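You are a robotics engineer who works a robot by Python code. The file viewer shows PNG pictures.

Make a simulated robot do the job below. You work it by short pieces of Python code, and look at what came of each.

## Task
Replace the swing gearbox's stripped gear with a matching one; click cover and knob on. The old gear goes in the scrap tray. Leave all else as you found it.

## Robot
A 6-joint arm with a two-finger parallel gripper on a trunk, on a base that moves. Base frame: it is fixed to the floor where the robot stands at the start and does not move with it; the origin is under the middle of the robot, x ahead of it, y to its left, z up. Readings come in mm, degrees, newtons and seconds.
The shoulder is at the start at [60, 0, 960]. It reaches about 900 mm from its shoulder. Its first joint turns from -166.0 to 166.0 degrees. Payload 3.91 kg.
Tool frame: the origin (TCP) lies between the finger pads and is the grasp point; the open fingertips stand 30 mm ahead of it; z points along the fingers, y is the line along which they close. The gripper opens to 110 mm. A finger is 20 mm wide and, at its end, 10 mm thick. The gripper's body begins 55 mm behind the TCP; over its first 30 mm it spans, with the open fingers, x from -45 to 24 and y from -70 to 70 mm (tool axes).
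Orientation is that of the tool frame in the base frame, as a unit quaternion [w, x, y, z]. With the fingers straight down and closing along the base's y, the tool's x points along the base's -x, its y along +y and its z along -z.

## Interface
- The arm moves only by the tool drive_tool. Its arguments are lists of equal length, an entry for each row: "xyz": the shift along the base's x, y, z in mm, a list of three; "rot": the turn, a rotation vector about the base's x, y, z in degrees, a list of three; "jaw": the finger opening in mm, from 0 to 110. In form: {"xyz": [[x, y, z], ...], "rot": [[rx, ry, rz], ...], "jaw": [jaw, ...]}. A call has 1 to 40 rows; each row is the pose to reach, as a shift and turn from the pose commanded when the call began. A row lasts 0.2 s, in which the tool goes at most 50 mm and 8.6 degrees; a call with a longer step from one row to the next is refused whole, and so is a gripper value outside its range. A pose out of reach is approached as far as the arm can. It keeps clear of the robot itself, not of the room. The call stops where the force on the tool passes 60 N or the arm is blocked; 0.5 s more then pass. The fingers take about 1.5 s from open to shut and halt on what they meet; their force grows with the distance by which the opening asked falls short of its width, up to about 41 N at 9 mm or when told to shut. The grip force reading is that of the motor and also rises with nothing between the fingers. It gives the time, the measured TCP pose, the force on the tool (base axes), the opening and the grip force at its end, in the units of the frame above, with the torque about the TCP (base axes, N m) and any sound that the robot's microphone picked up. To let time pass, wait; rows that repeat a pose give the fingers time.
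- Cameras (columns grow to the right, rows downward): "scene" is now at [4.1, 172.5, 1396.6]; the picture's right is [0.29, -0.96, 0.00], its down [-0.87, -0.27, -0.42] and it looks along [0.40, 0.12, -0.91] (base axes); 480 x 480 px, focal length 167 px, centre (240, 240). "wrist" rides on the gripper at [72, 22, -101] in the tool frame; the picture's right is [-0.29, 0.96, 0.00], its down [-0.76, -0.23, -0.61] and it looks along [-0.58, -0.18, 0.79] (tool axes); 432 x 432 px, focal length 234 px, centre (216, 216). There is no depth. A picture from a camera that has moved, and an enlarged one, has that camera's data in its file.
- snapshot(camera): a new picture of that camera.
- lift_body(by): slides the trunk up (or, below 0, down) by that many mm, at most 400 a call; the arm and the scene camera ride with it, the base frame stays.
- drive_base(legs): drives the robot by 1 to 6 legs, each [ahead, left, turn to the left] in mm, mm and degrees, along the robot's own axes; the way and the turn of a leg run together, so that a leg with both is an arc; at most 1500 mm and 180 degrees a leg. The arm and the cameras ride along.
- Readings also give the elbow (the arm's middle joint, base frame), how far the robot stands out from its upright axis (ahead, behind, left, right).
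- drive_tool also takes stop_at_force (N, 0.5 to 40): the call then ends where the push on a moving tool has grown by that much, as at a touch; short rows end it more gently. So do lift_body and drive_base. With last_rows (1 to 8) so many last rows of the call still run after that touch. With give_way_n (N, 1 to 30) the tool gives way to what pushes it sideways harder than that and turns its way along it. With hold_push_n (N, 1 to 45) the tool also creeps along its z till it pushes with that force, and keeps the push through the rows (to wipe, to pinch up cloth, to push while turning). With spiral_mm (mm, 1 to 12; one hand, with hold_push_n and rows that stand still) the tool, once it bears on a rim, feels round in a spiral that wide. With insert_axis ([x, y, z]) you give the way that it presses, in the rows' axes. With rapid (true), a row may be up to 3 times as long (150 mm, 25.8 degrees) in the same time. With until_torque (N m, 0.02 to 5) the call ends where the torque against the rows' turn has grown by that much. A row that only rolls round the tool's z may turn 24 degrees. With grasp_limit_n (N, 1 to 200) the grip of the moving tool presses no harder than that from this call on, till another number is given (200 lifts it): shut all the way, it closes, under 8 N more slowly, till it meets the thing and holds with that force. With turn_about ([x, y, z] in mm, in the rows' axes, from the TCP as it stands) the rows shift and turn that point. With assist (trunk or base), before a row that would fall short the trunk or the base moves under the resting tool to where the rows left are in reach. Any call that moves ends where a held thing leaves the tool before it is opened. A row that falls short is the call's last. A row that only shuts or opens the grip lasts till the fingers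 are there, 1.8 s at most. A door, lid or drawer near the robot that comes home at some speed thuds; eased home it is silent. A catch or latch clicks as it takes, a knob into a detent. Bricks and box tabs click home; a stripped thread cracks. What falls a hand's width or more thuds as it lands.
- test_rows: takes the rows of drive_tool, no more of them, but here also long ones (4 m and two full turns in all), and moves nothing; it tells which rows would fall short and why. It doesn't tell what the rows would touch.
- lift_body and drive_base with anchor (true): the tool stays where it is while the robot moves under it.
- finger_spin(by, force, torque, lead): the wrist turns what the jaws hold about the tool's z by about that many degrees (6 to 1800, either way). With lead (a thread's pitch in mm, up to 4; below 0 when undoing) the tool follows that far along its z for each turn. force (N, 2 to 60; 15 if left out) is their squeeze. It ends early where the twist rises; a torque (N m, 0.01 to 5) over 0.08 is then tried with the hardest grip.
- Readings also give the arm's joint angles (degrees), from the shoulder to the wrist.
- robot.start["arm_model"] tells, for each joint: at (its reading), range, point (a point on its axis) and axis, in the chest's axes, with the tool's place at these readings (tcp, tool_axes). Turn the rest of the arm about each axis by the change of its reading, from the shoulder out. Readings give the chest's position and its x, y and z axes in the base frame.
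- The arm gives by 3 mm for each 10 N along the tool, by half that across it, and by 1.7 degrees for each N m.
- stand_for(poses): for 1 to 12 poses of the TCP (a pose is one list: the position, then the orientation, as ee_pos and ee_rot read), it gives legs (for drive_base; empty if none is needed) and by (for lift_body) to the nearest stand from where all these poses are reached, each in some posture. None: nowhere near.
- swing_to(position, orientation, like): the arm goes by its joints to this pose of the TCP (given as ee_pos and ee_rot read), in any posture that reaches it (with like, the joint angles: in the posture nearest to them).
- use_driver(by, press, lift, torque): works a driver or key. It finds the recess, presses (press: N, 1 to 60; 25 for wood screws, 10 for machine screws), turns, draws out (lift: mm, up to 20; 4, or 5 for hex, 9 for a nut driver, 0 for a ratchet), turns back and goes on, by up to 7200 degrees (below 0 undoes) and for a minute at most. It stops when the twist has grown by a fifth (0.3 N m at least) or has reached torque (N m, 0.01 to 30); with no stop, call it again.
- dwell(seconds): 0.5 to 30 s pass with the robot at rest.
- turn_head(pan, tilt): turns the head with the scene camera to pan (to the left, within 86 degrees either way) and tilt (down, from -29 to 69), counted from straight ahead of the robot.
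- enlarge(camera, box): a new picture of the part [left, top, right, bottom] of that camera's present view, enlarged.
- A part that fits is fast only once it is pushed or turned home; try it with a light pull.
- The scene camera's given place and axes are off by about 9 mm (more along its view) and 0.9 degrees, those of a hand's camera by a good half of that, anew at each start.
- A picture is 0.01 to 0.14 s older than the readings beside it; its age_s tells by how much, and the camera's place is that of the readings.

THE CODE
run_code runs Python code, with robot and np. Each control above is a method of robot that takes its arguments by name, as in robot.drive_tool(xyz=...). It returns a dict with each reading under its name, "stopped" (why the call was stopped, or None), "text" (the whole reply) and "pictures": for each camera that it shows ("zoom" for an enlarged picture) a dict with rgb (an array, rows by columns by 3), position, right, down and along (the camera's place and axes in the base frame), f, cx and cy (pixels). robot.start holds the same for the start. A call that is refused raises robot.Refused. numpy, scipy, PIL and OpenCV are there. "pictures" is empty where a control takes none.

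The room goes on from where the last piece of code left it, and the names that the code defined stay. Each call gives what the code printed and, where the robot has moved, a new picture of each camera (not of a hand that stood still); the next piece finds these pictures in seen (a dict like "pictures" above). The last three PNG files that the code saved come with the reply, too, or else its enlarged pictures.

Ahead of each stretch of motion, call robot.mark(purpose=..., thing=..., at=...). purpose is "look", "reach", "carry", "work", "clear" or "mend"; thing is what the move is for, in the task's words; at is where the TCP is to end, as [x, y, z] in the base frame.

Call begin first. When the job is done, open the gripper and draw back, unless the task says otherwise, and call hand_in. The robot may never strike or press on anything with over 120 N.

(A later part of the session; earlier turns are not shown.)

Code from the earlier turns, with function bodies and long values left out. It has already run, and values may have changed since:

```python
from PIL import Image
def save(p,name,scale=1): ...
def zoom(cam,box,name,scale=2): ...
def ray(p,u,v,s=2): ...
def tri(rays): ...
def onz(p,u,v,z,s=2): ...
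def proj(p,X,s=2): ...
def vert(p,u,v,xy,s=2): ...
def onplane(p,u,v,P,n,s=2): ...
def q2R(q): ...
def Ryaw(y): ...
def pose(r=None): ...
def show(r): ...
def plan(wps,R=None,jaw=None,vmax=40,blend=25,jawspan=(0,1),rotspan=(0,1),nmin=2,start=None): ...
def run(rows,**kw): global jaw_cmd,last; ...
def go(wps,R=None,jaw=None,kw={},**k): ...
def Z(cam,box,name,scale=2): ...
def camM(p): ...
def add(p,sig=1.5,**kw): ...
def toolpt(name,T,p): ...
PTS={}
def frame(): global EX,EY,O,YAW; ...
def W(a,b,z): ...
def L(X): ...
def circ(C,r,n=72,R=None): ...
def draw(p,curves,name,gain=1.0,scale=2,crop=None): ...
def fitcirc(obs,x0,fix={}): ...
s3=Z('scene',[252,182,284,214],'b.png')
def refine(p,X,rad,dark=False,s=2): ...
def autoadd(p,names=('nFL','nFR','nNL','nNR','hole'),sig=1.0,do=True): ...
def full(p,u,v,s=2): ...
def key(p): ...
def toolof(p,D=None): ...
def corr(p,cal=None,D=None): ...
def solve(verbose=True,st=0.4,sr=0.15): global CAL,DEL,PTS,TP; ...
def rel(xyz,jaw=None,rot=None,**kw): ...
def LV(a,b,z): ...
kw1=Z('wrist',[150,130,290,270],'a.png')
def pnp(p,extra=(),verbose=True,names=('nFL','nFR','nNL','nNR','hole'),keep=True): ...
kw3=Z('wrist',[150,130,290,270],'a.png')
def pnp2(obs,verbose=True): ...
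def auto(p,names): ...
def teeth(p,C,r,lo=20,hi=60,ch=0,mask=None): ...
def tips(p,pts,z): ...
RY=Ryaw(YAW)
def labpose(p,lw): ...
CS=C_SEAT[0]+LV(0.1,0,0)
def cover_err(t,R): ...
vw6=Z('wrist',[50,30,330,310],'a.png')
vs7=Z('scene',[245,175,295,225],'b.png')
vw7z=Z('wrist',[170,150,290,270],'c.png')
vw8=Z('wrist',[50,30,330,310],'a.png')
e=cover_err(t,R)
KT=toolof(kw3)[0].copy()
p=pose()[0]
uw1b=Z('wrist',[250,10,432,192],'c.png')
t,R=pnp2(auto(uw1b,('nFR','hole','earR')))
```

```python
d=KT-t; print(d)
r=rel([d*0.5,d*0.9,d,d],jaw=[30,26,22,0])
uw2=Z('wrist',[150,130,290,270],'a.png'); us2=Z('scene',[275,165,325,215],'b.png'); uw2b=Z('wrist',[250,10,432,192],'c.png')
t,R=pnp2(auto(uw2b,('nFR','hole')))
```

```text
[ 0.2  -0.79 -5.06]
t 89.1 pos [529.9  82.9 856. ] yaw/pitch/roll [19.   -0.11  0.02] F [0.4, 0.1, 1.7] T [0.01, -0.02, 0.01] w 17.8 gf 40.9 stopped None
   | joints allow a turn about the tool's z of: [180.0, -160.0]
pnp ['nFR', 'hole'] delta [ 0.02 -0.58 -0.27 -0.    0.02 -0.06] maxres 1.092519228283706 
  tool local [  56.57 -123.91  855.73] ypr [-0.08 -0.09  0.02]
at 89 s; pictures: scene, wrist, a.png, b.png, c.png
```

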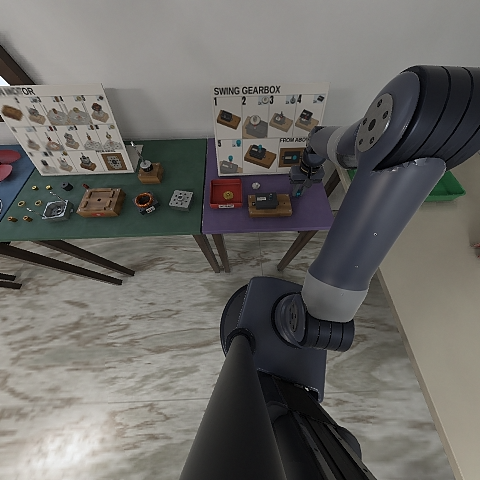

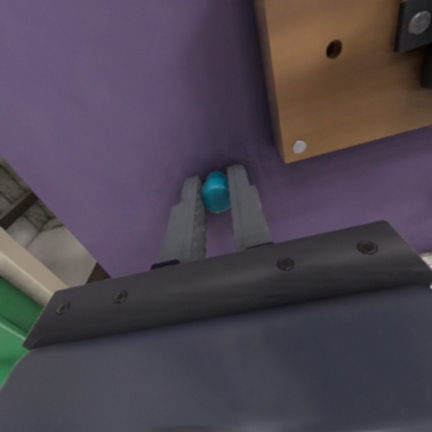

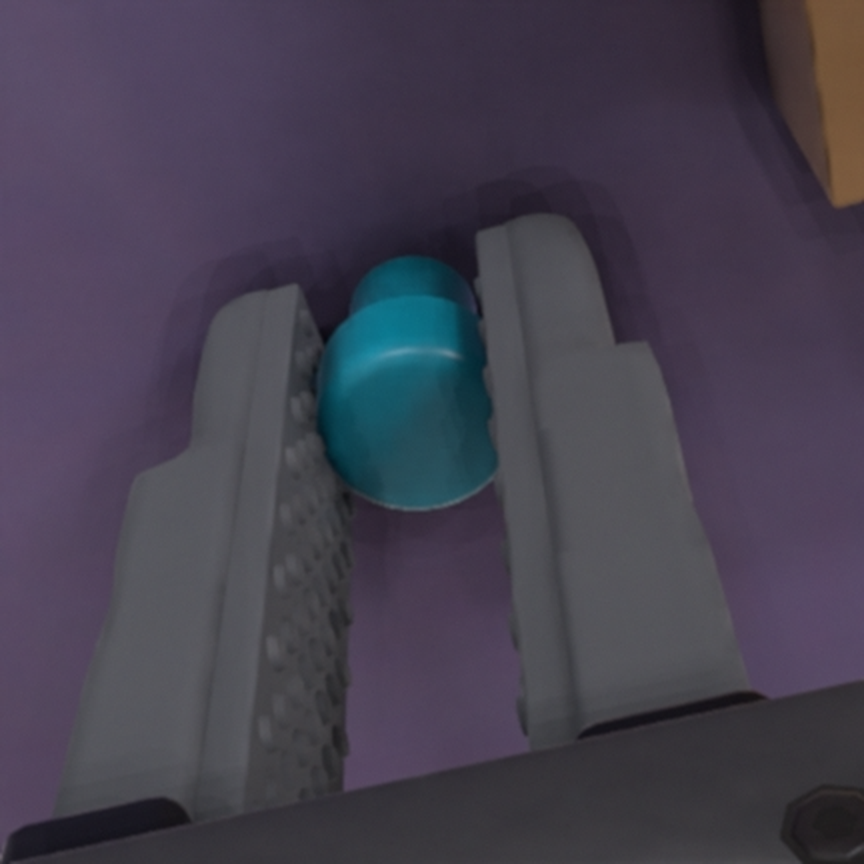

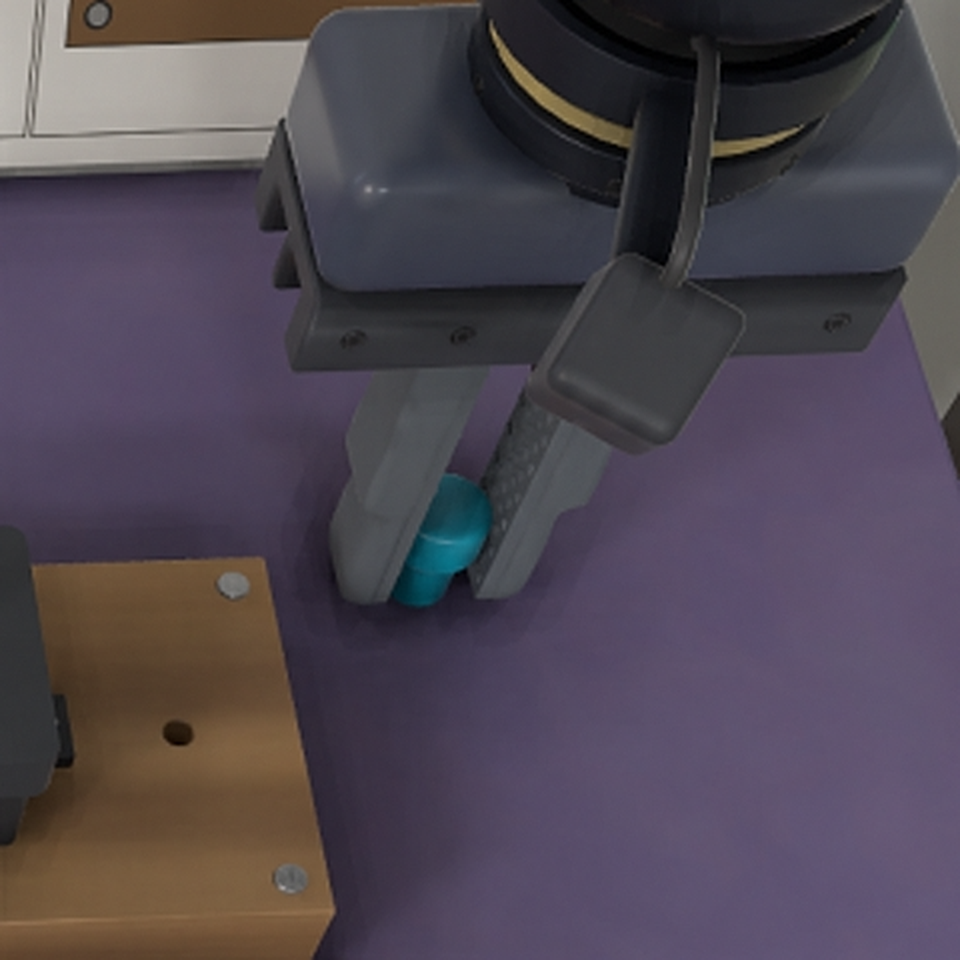

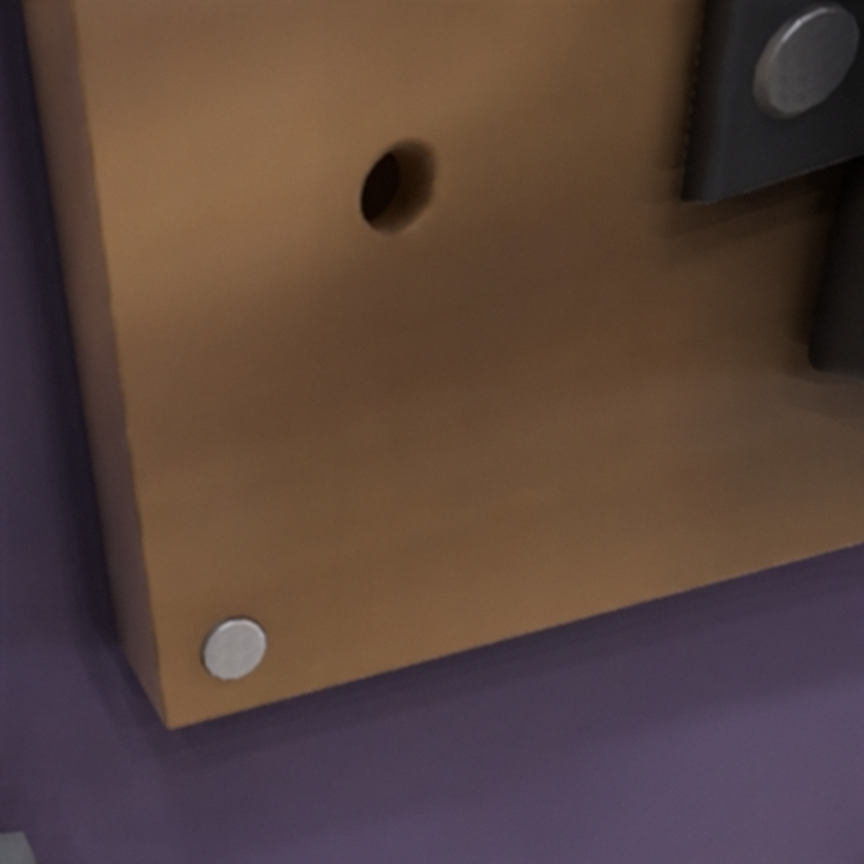

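```python
K_SEAT=toolof(kw1); kw3t=toolof(kw3)
print('seat',L(K_SEAT[0]),'tip now',L(tri([ray(corr(vw7z),173,538),ray(corr(vs7),506,367)])[0]),'tip first',L(PTS['tip']))
kb=kw3t[0]+kw3t[1].apply([0,0,37.6]); K_BORE=R.inv().apply(kb-t); print('bore in tool',K_BORE)
TIP=W(0.25,3.35,900.5)
tgt=np.array([TIP[0],TIP[1],906.5])-R.apply(K_BORE)+(pose()[0]-t)
robot.mark(purpose='carry',thing='knob',at=[tgt[0],tgt[1],928.3])
p=pose()[0]
r=go([p+[0,0,108],[tgt[0],tgt[1],p[2]+108],tgt],None,blend=[55,14],vmax=32)
uw3=Z('wrist',[90,40,330,280],'a.png'); us3=Z('scene',[247,168,297,218],'b.png'); uw3z=Z('wrist',[150,130,290,270],'c.png')
t,R=pnp2(auto(uw3,('nNR','nNL','nFL','nFR','hole'))); b=t+R.apply(K_BORE); print('bore',L(b))
```

```text
seat [  0.27   3.53 928.79] tip now [  3.14   1.99 897.23] tip first [  0.37   3.19 899.86]
bore in tool [-0.42  0.1  36.88]
t 91.9 pos [434.5 185.4 941.5] yaw/pitch/roll [19.    0.11 -0.02] F [0.9, -1.0, 0.2] T [0.01, -0.03, -0.01] w 17.3 gf 41.3 stopped None
   | joints allow a turn about the tool's z of: [160.0, -180.0]
pnp ['nNR', 'nFL', 'nFR', 'hole'] delta [-0.1  -0.6  -0.04 -0.04  0.01  0.02] maxres 0.33623825885872094 
  tool local [ -0.35   4.1  941.46] ypr [ 0.01  0.12 -0.06]
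bore [ -0.02   4.18 904.58]
at 92 s; pictures: scene, wrist, a.png, b.png, c.png
```

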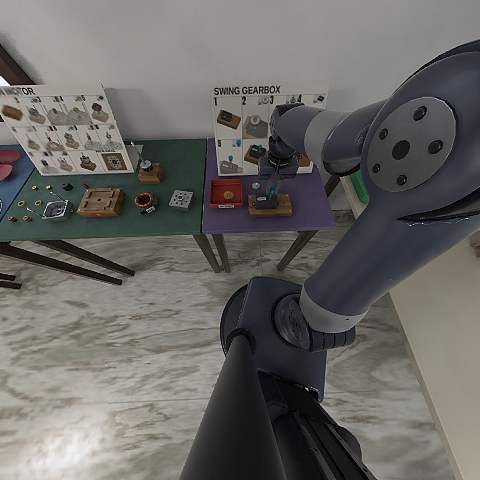

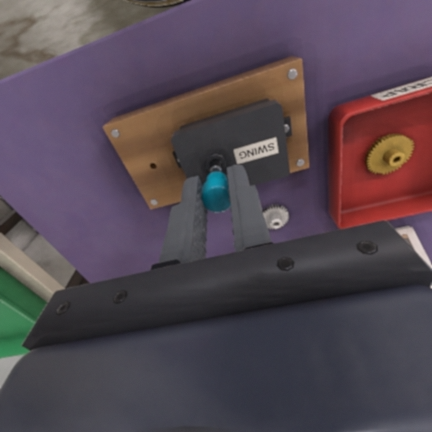

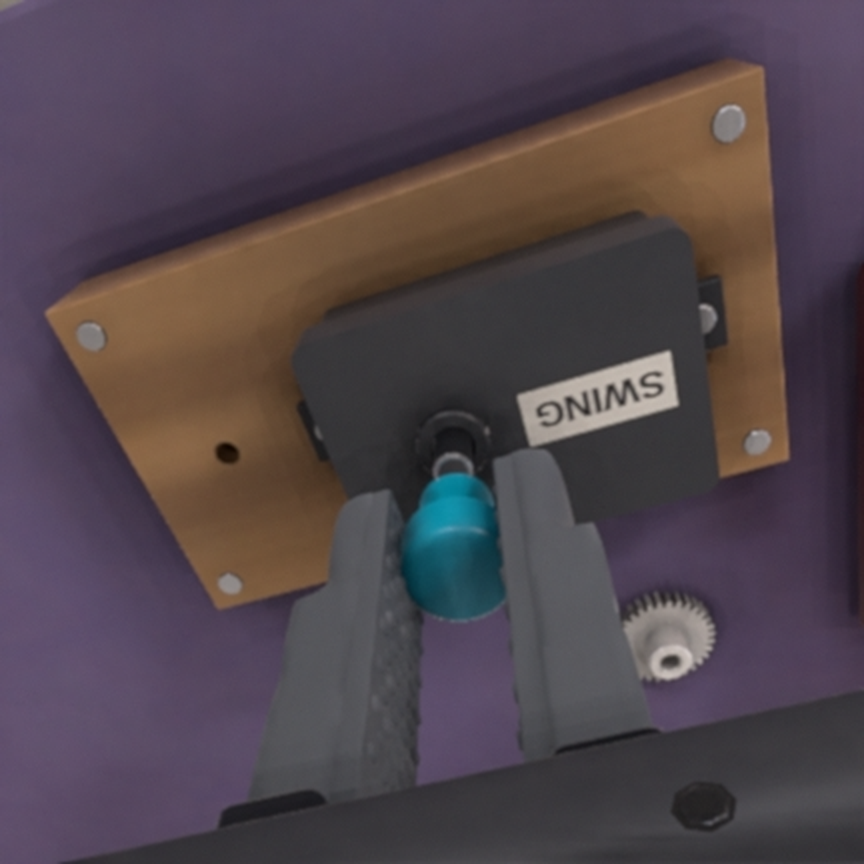

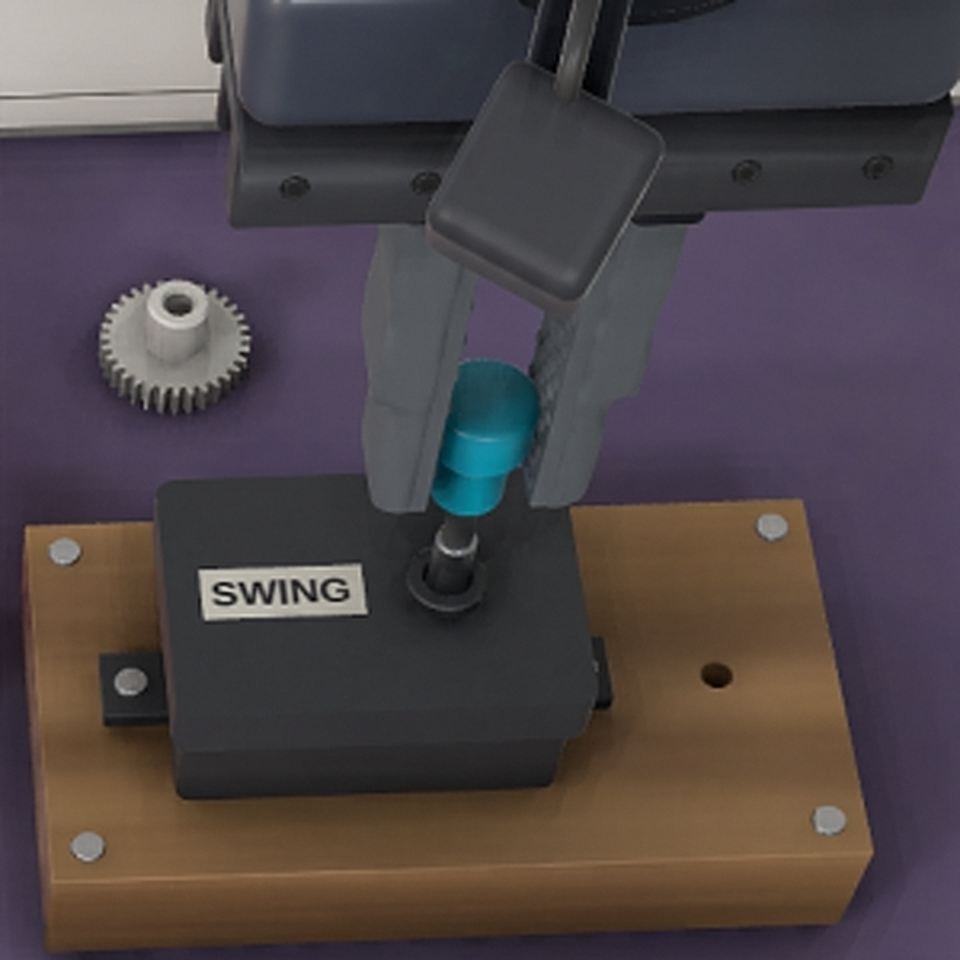

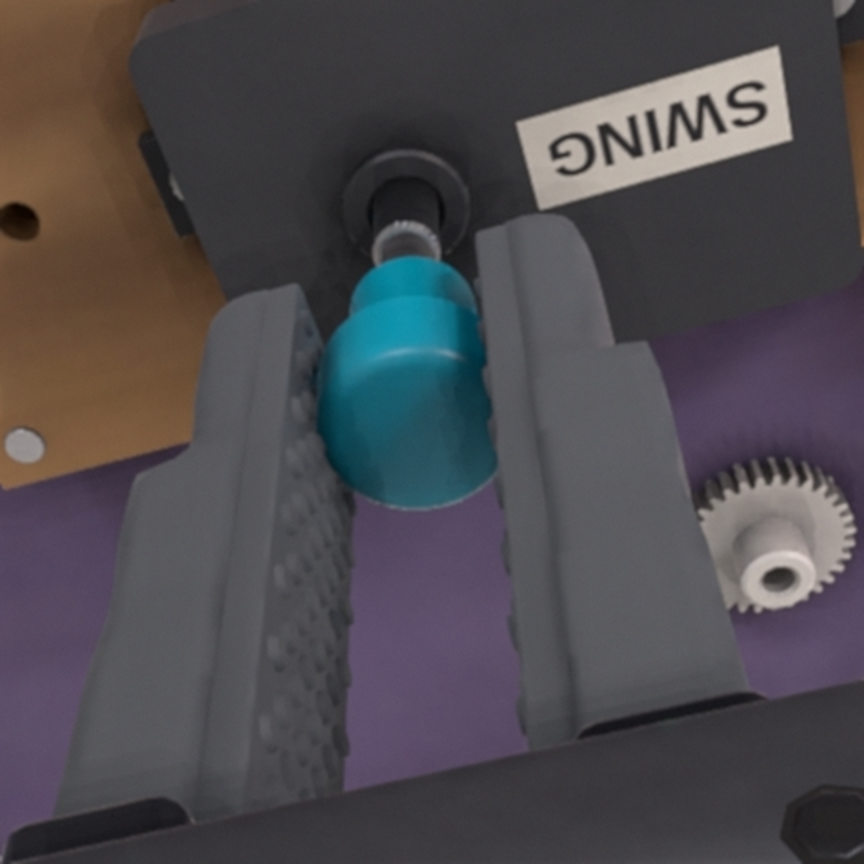

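```python
d=(W(0.25,3.45,0)-b)*[1,1,0]*0.8
robot.mark(purpose='work',thing='knob',at=W(0,3.5,928.1).tolist())
r=rel([d+[0,0,-z] for z in np.arange(1.0,18.1,1.5)],stop_at_force=6)
uw4=Z('wrist',[90,40,330,280],'a.png'); us4=Z('scene',[247,168,297,218],'b.png'); uw4z=Z('wrist',[150,130,290,270],'c.png')
t,R=pnp2(auto(uw4,('nNR','nNL','nFL','nFR','hole'))); b=t+R.apply(K_BORE); print('bore',L(b),'seated bore z',K_SEAT[0][2]-37.6)
```

```text
t 94.7 pos [434.4 183.7 927.8] yaw/pitch/roll [19.    0.23 -0.04] F [-1.2, 0.4, 4.6] T [0.07, 0.1, 0.0] w 17.3 gf 41.2 stopped None
   | joints allow a turn about the tool's z of: [160.0, -180.0]
   | heard: snap
pnp ['nNR', 'nFL', 'nFR', 'hole'] delta [ 0.72  0.56 -0.05  0.02 -0.02  0.03] maxres 0.31317614577758945 
  tool local [  0.15   3.35 927.75] ypr [ 0.01  0.21 -0.01]
bore [  0.45   3.49 890.87] seated bore z 891.189479326066
at 95 s; pictures: scene, wrist, a.png, b.png, c.png
```

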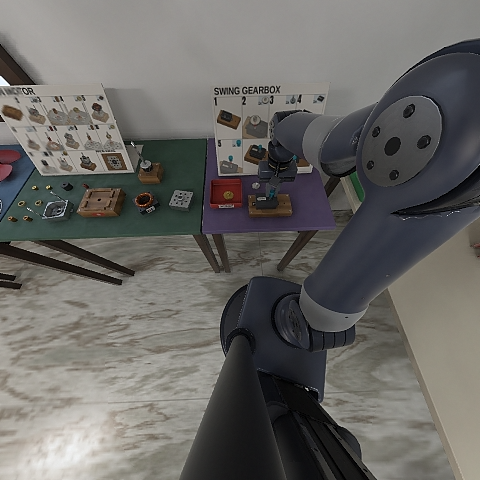

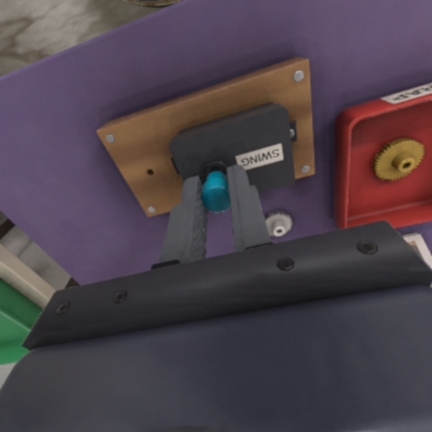

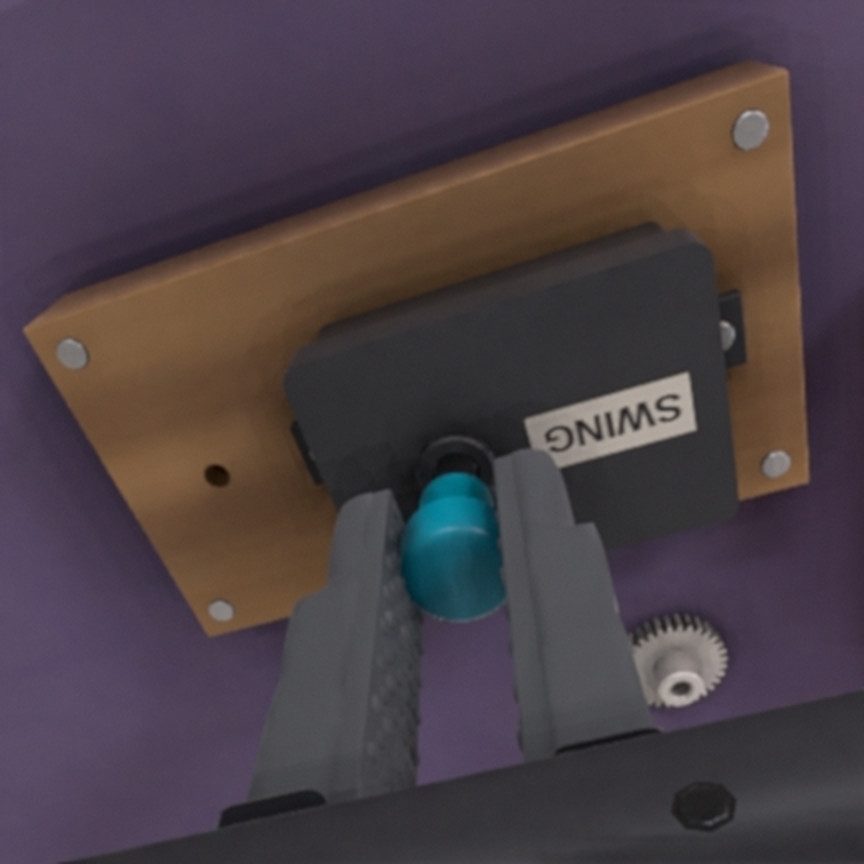

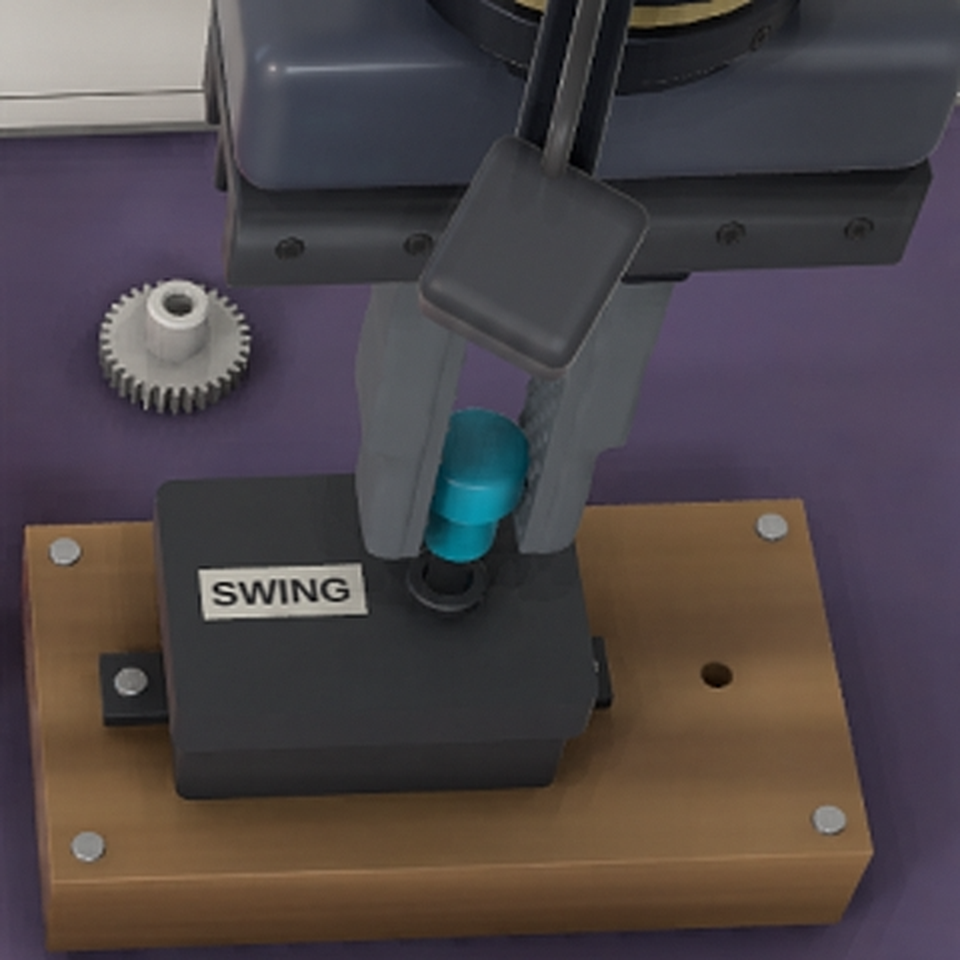

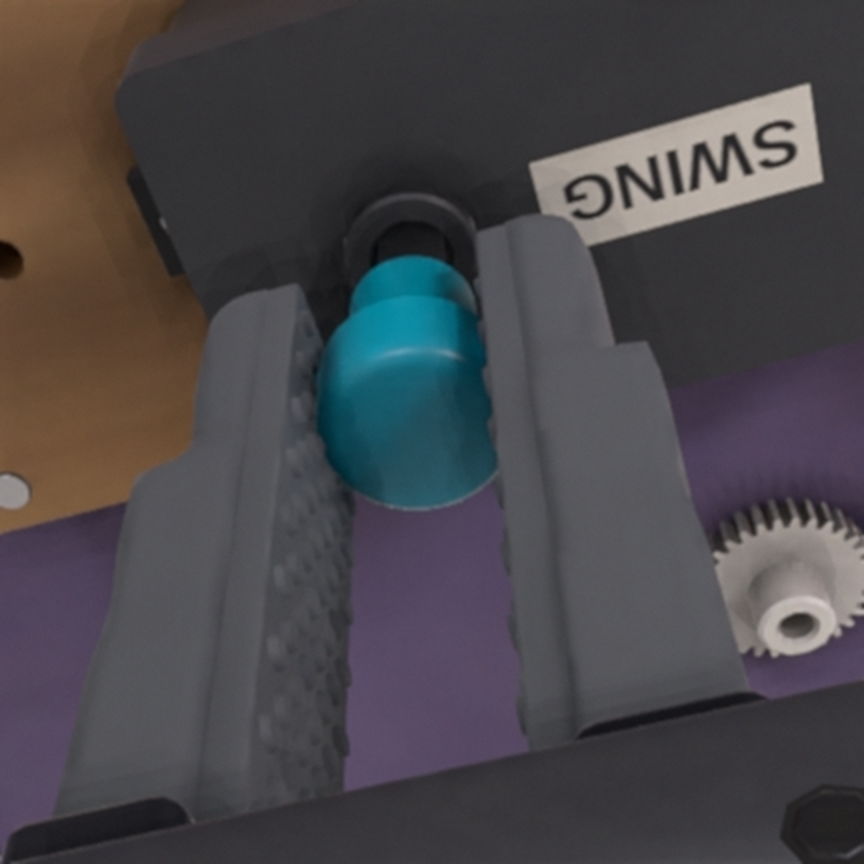

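```python
r=rel([[0,0,z] for z in (1.2,2.4,3.4,4.2,4.9,5.5,6.1,6.7,7.3,7.9)],stop_at_force=7.5)
uw5=Z('wrist',[90,40,330,280],'a.png'); us5=Z('scene',[247,168,297,218],'b.png')
t,R=pnp2(auto(uw5,('nNR','nNL','nFL','nFR','hole'))); b=t+R.apply(K_BORE); print('bore',L(b))
```

```text
t 97.0 pos [434.7 183.2 934. ] yaw/pitch/roll [19.  0. -0.] F [0.3, 0.9, 0.2] T [0.0, -0.02, 0.0] w 17.3 gf 40.9 stopped None
   | joints allow a turn about the tool's z of: [160.0, -180.0]
   | heard: pop
pnp ['nNR', 'nFL', 'nFR', 'hole'] delta [-0.01  1.34 -0.82  0.03  0.01  0.05] maxres 0.3596141020576482 
  tool local [ -0.16   3.75 933.18] ypr [0.04 0.01 0.03]
bore [  0.27   3.87 896.3 ]
at 97 s; pictures: scene, wrist, a.png, b.png
```

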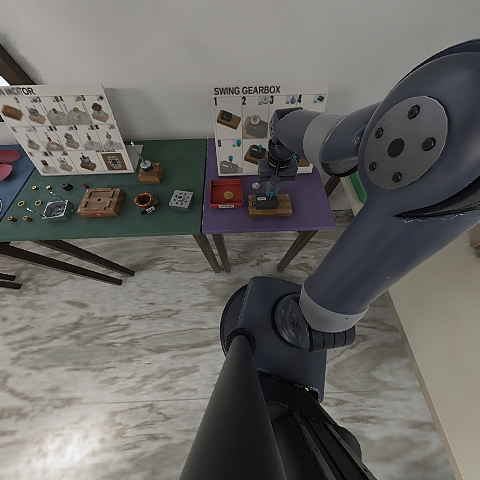

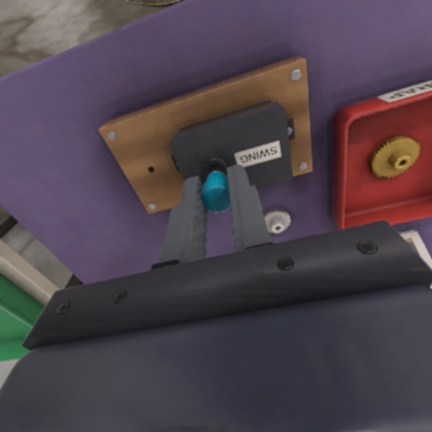

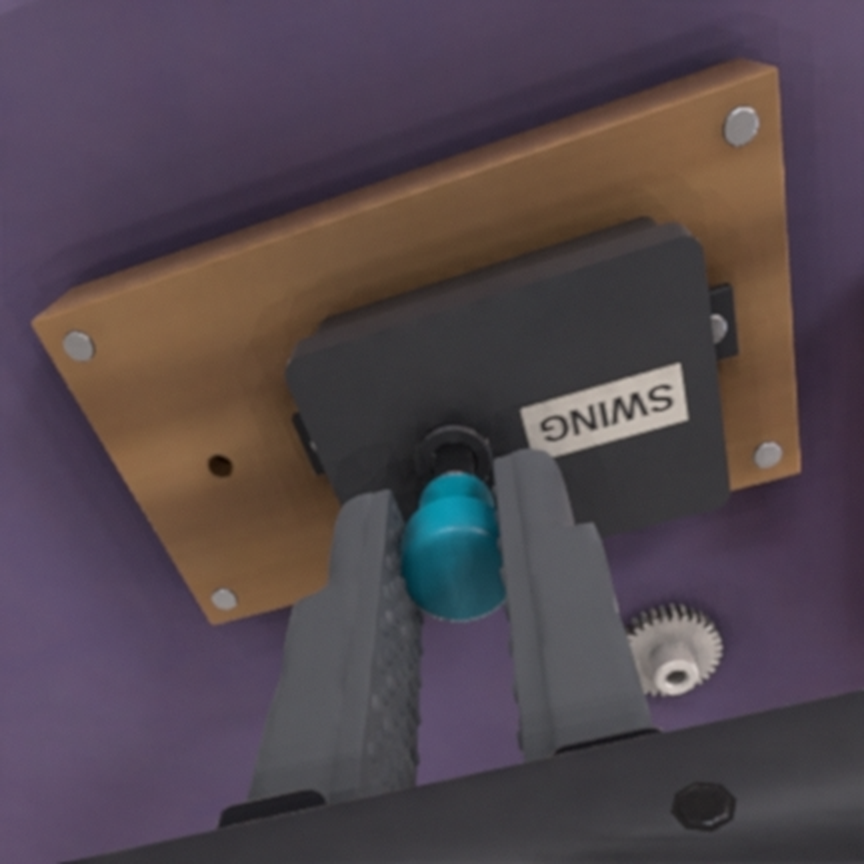

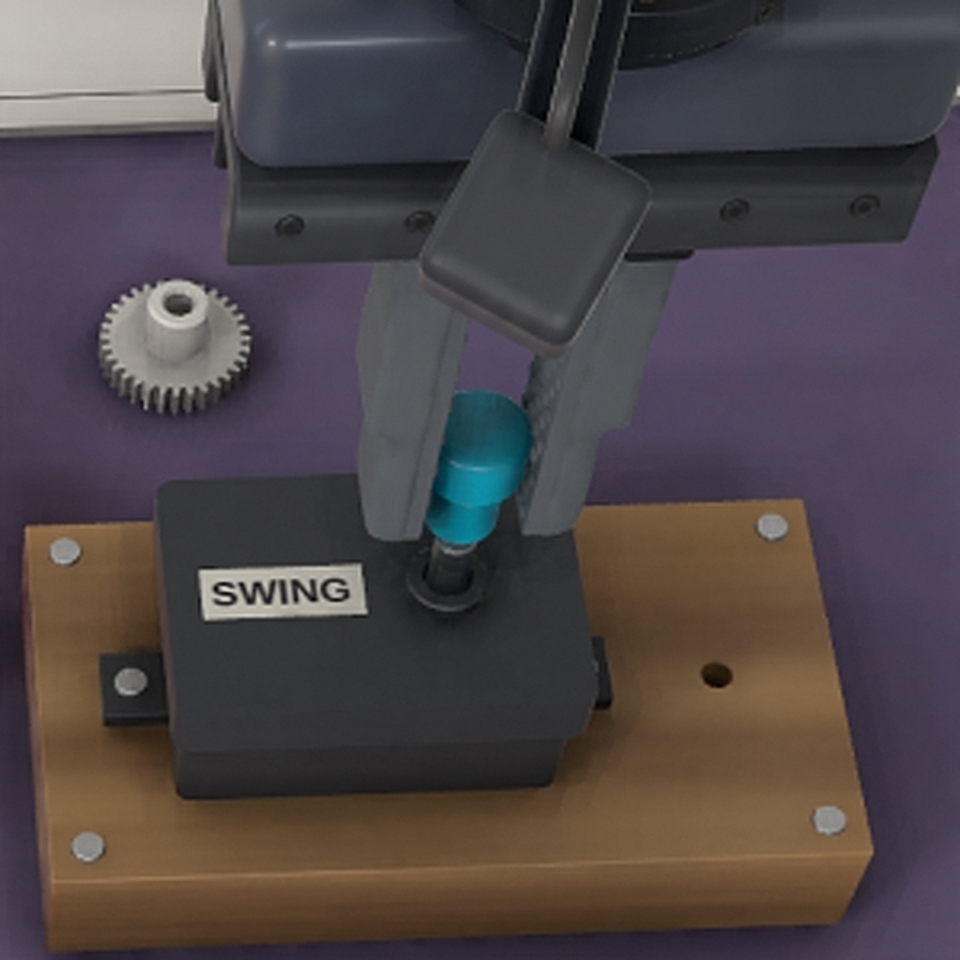

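```python
robot.mark(purpose='mend',thing='knob',at=W(0,3.4,927.8).tolist())
d=(W(0.3,3.45,0)-b)*[1,1,0]*0.8
r=rel([[0,0,2.5],d*0.5+[0,0,5.5],d+[0,0,7]])
uw6=Z('wrist',[90,40,330,280],'a.png'); us6=Z('scene',[247,168,297,218],'b.png')
t,R=pnp2(auto(uw6,('nNR','nNL','nFL','nFR','hole'))); b=t+R.apply(K_BORE); print('bore',L(b))
d=(W(0.3,3.45,0)-b)*[1,1,0]
if np.linalg.norm(d)<1.8:
    depth=b[2]-890.9
    r=rel([d*0.75+[0,0,-z] for z in np.arange(1.0,depth+11,1.5)],stop_at_force=15)
    uw7=Z('wrist',[90,40,330,280],'a.png'); us7=Z('scene',[247,168,297,218],'b.png'); uw7z=Z('wrist',[150,130,290,270],'c.png')
    t,R=pnp2(auto(uw7,('nNR','nNL','nFL','nFR','hole'))); b=t+R.apply(K_BORE); print('bore',L(b))
```

```text
t 97.9 pos [435.1 183.6 939.5] yaw/pitch/roll [19.  0. -0.] F [0.4, -0.6, 0.0] T [0.02, 0.04, 0.03] w 17.3 gf 40.6 stopped None
   | joints allow a turn about the tool's z of: [160.0, -180.0]
pnp ['nNR', 'nFL', 'nFR', 'hole'] delta [ 0.07  0.05 -0.05 -0.01  0.01  0.04] maxres 0.38749081504033 
  tool local [  0.01   2.76 939.45] ypr [ 0.03  0.01 -0.01]
bore [  0.43   2.85 902.57]
t 101.2 pos [435.5 185.3 928.3] yaw/pitch/roll [19.11  0.21 -0.15] F [-0.8, -1.8, 2.5] T [-0.15, 0.05, 0.01] w 17.2 gf 40.5 stopped stopped in row 14: the force on the tool changed by as much as was asked; the commanded pose now lies on the row's line, as far along as the tool got
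   | joints allow a turn about the tool's z of: [160.0, -180.0]
   | heard: snap
   | stopped in row 14: the force on the tool changed by as much as was asked; the commanded pose now lies on the row's line, as far along as the tool got
pnp ['nNR', 'nFL', 'nFR', 'hole'] delta [-0.27 -0.27 -0.44 -0.    0.01 -0.03] maxres 0.250913810414346 
  tool local [  0.51   4.05 927.86] ypr [ 0.07  0.22 -0.15]
bore [  0.77   4.1  890.98]
at 101 s; pictures: scene, wrist, a.png, b.png, c.png
```

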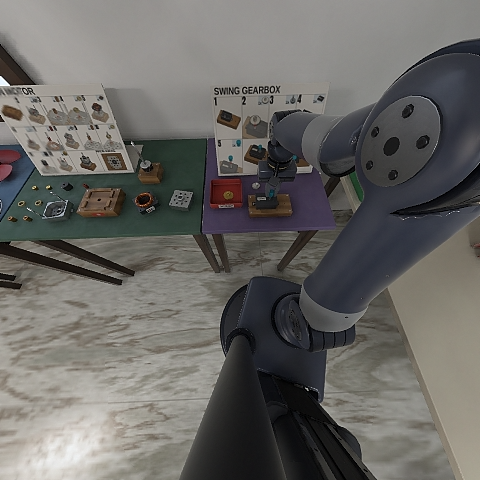

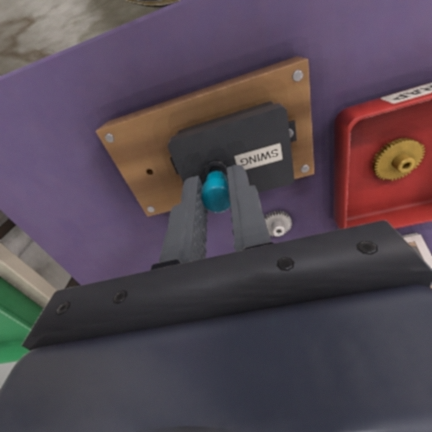

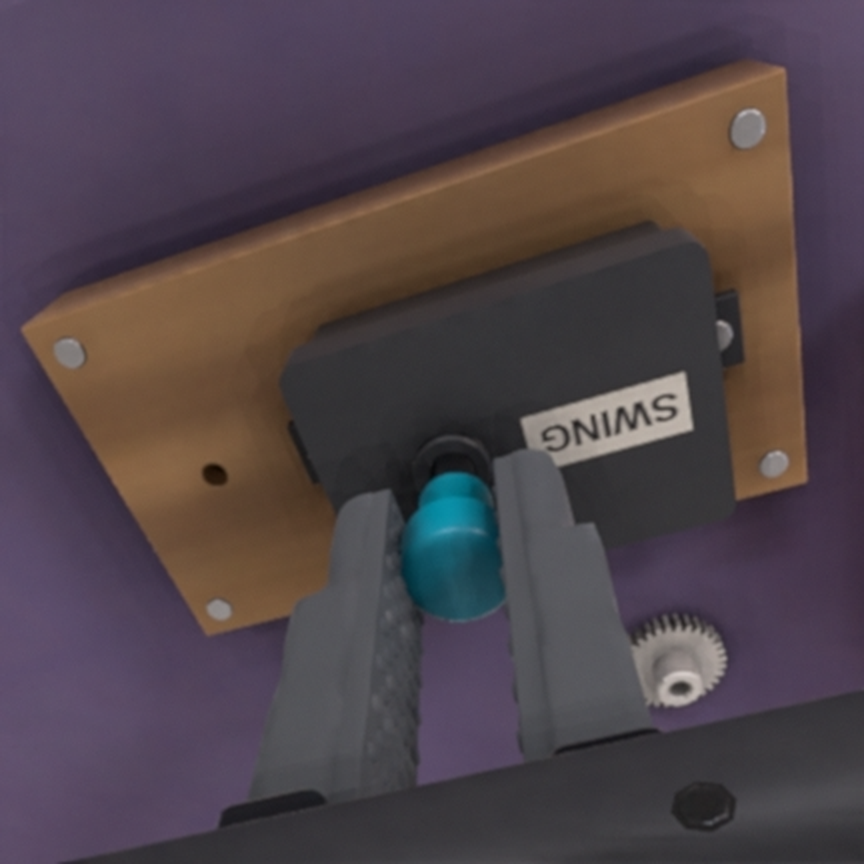

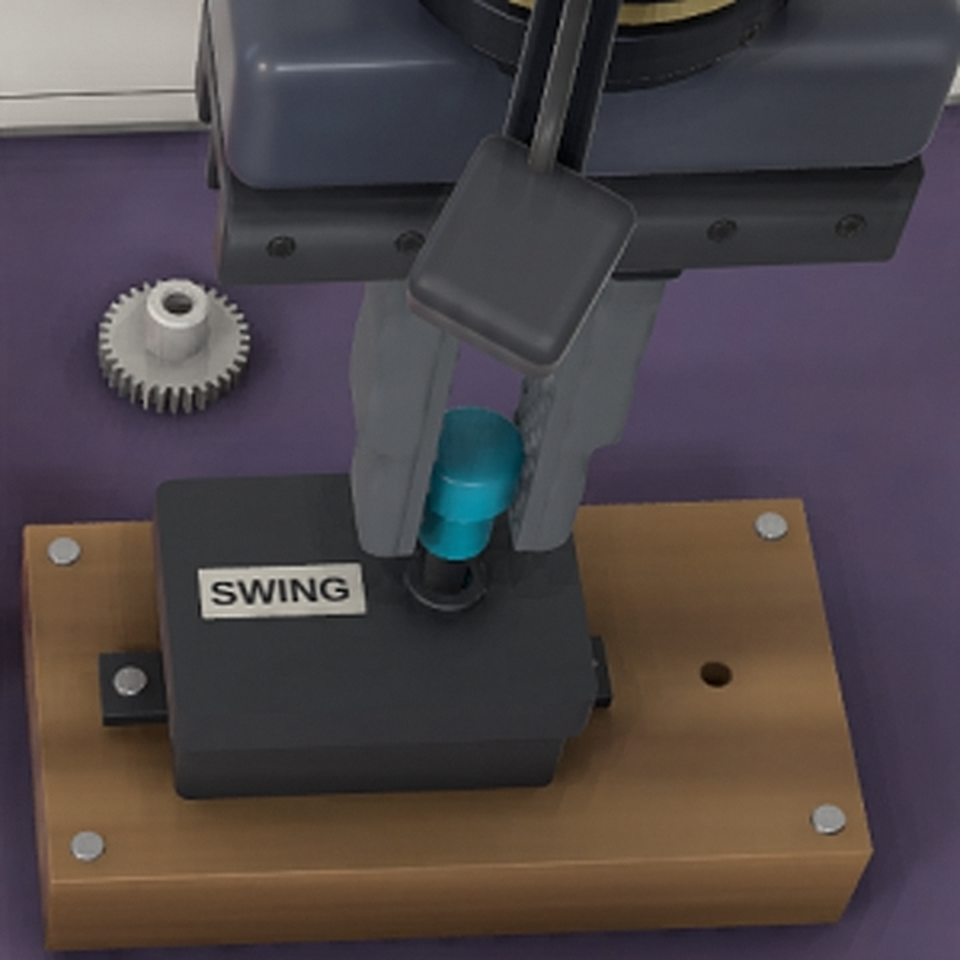

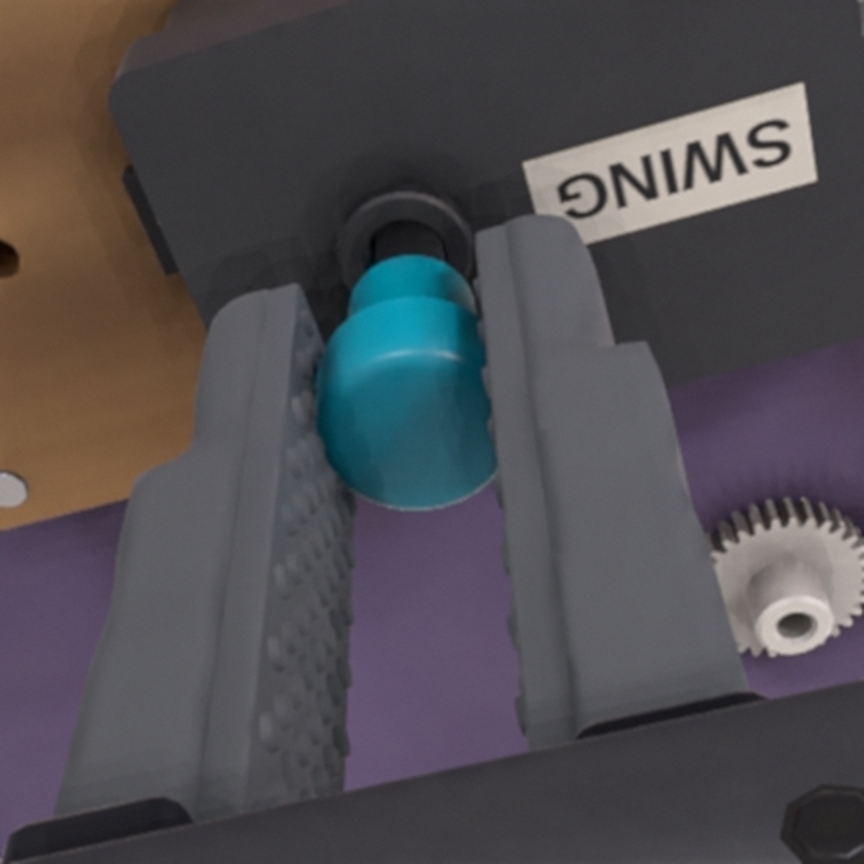

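```python
robot.mark(purpose='work',thing='knob',at=W(0,3.4,928).tolist())
s=LV(-0.3,-0.6,0)
r=rel([s*0.5+[0,0,0.6],s+[0,0,1.2],s+[0,0,1.6],s+[0,0,1.6],s+[0,0,1.6]])
uw8=Z('wrist',[90,40,330,280],'a.png'); us8=Z('scene',[247,168,297,218],'b.png')
t,R=pnp2(auto(uw8,('nNR','nNL','nFL','nFR','hole'))); b=t+R.apply(K_BORE); print('bore',L(b))
```

```text
t 102.3 pos [435.  184.  929.3] yaw/pitch/roll [19.11 -0.13 -0.09] F [-0.3, 1.3, -2.0] T [0.08, -0.06, 0.02] w 17.2 gf 41.3 stopped None
   | mean force: [0.33, 0.45, -1.41]
   | joints allow a turn about the tool's z of: [160.0, -180.0]
pnp ['nNR', 'nFL', 'nFR', 'hole'] delta [-0.51  0.28 -0.35  0.05  0.04 -0.06] maxres 0.6536112500984359 
  tool local [ -0.44   3.58 928.95] ypr [ 0.04 -0.1  -0.04]
bore [  0.04   3.63 892.07]
at 102 s; pictures: scene, wrist, a.png, b.png
```

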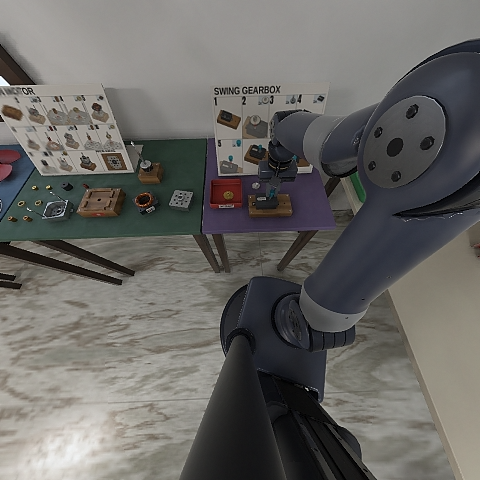

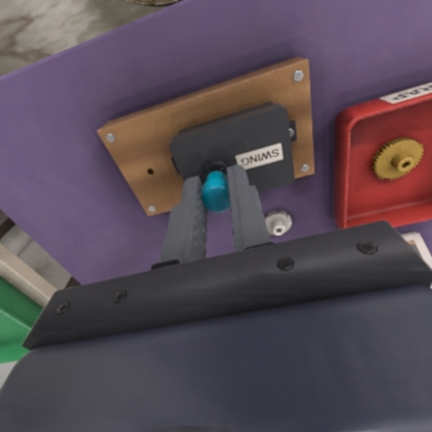

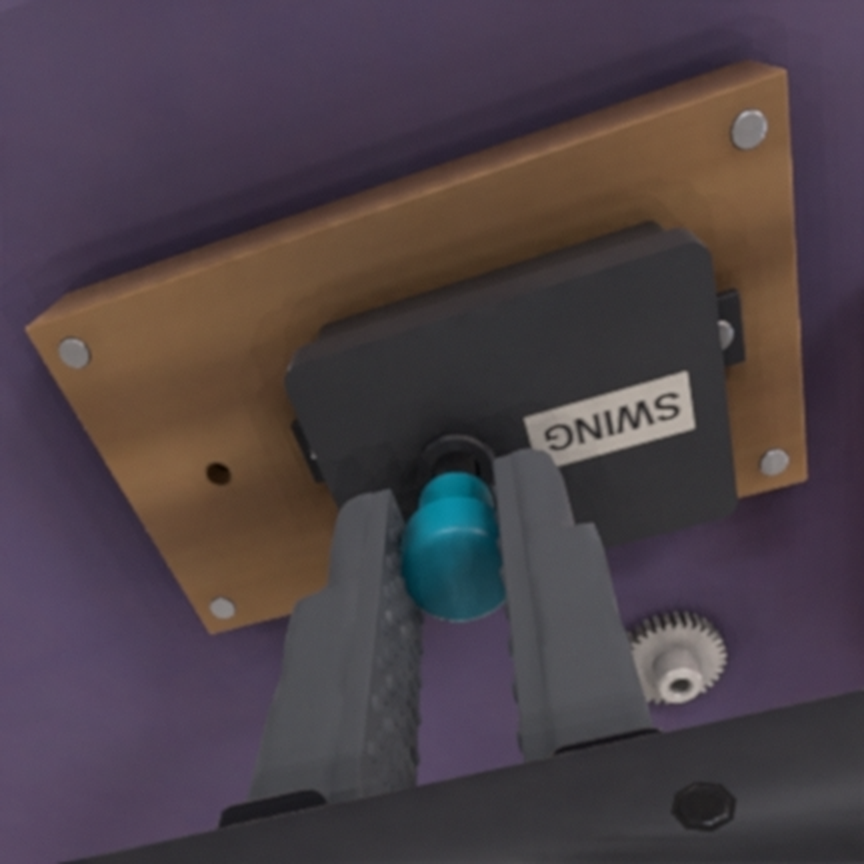

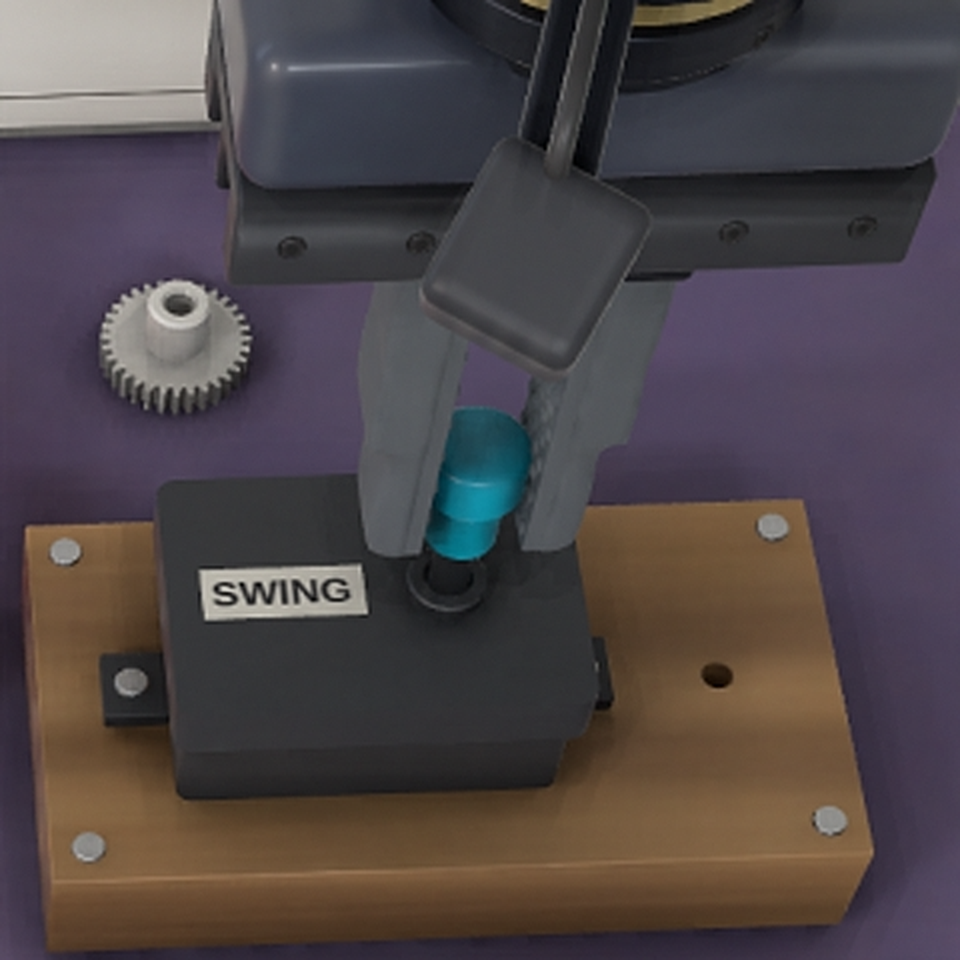

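```python
p=pose()[0]; E=p+[0,0,95]
robot.mark(purpose='clear',thing='knob',at=E.tolist())
r=rel([[0,0,0]],jaw=32)
r=go([E],None,80,vmax=28,jawspan=(0.1,1.0))
f1=Z('scene',[252,182,284,214],'a.png'); f2=Z('scene',[190,130,350,290],'b.png'); f3=Z('wrist',[100,20,432,352],'c.png')
a=np.array(Image.fromarray(s3['rgb']).resize((720,720),Image.LANCZOS)); b_=np.array(Image.fromarray(f1['rgb']).resize((720,720),Image.LANCZOS))
Image.fromarray(np.hstack([a,b_])).save('a.png'); save(f2,'b.png',2); save(f3,'c.png',2)
def blob(p):
    im=p['rgb'].astype(int); m=(im[:,:,2]-im[:,:,0]>50)&(im[:,:,1]-im[:,:,0]>40); ys,xs=np.nonzero(m); return xs.mean(),ys.mean(),ys.min(),ys.max(),m.sum()
print('knob first',blob(s3),'now',blob(f1),'px per mm',f1['f']/650)
```

```text
t 102.9 pos [433.3 184.3 929.6] yaw/pitch/roll [19.11 -0.13 -0.09] F [0.5, 0.5, -0.7] T [0.02, 0.0, -0.02] w 32.7 gf 0.1 stopped None
   | mean force: [0.05, 0.49, -0.85]
   | joints allow a turn about the tool's z of: [160.0, -180.0]
t 104.4 pos [ 436.3  180.7 1023.9] yaw/pitch/roll [19.11 -0.25 -0.07] F [0.8, -0.4, 0.8] T [-0.05, 0.0, 0.01] w 80.0 gf 0.3 stopped None
   | joints allow a turn about the tool's z of: [160.0, -170.0]
knob first (np.float64(291.6433417085427), np.float64(167.3001256281407), np.int64(111), np.int64(230), np.int64(7960)) now (np.float64(292.8428840125392), np.float64(167.58169278996866), np.int64(112), np.int64(230), np.int64(7975)) px per mm 3.846
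at 104 s; pictures: scene, wrist, a.png, b.png, c.png
```

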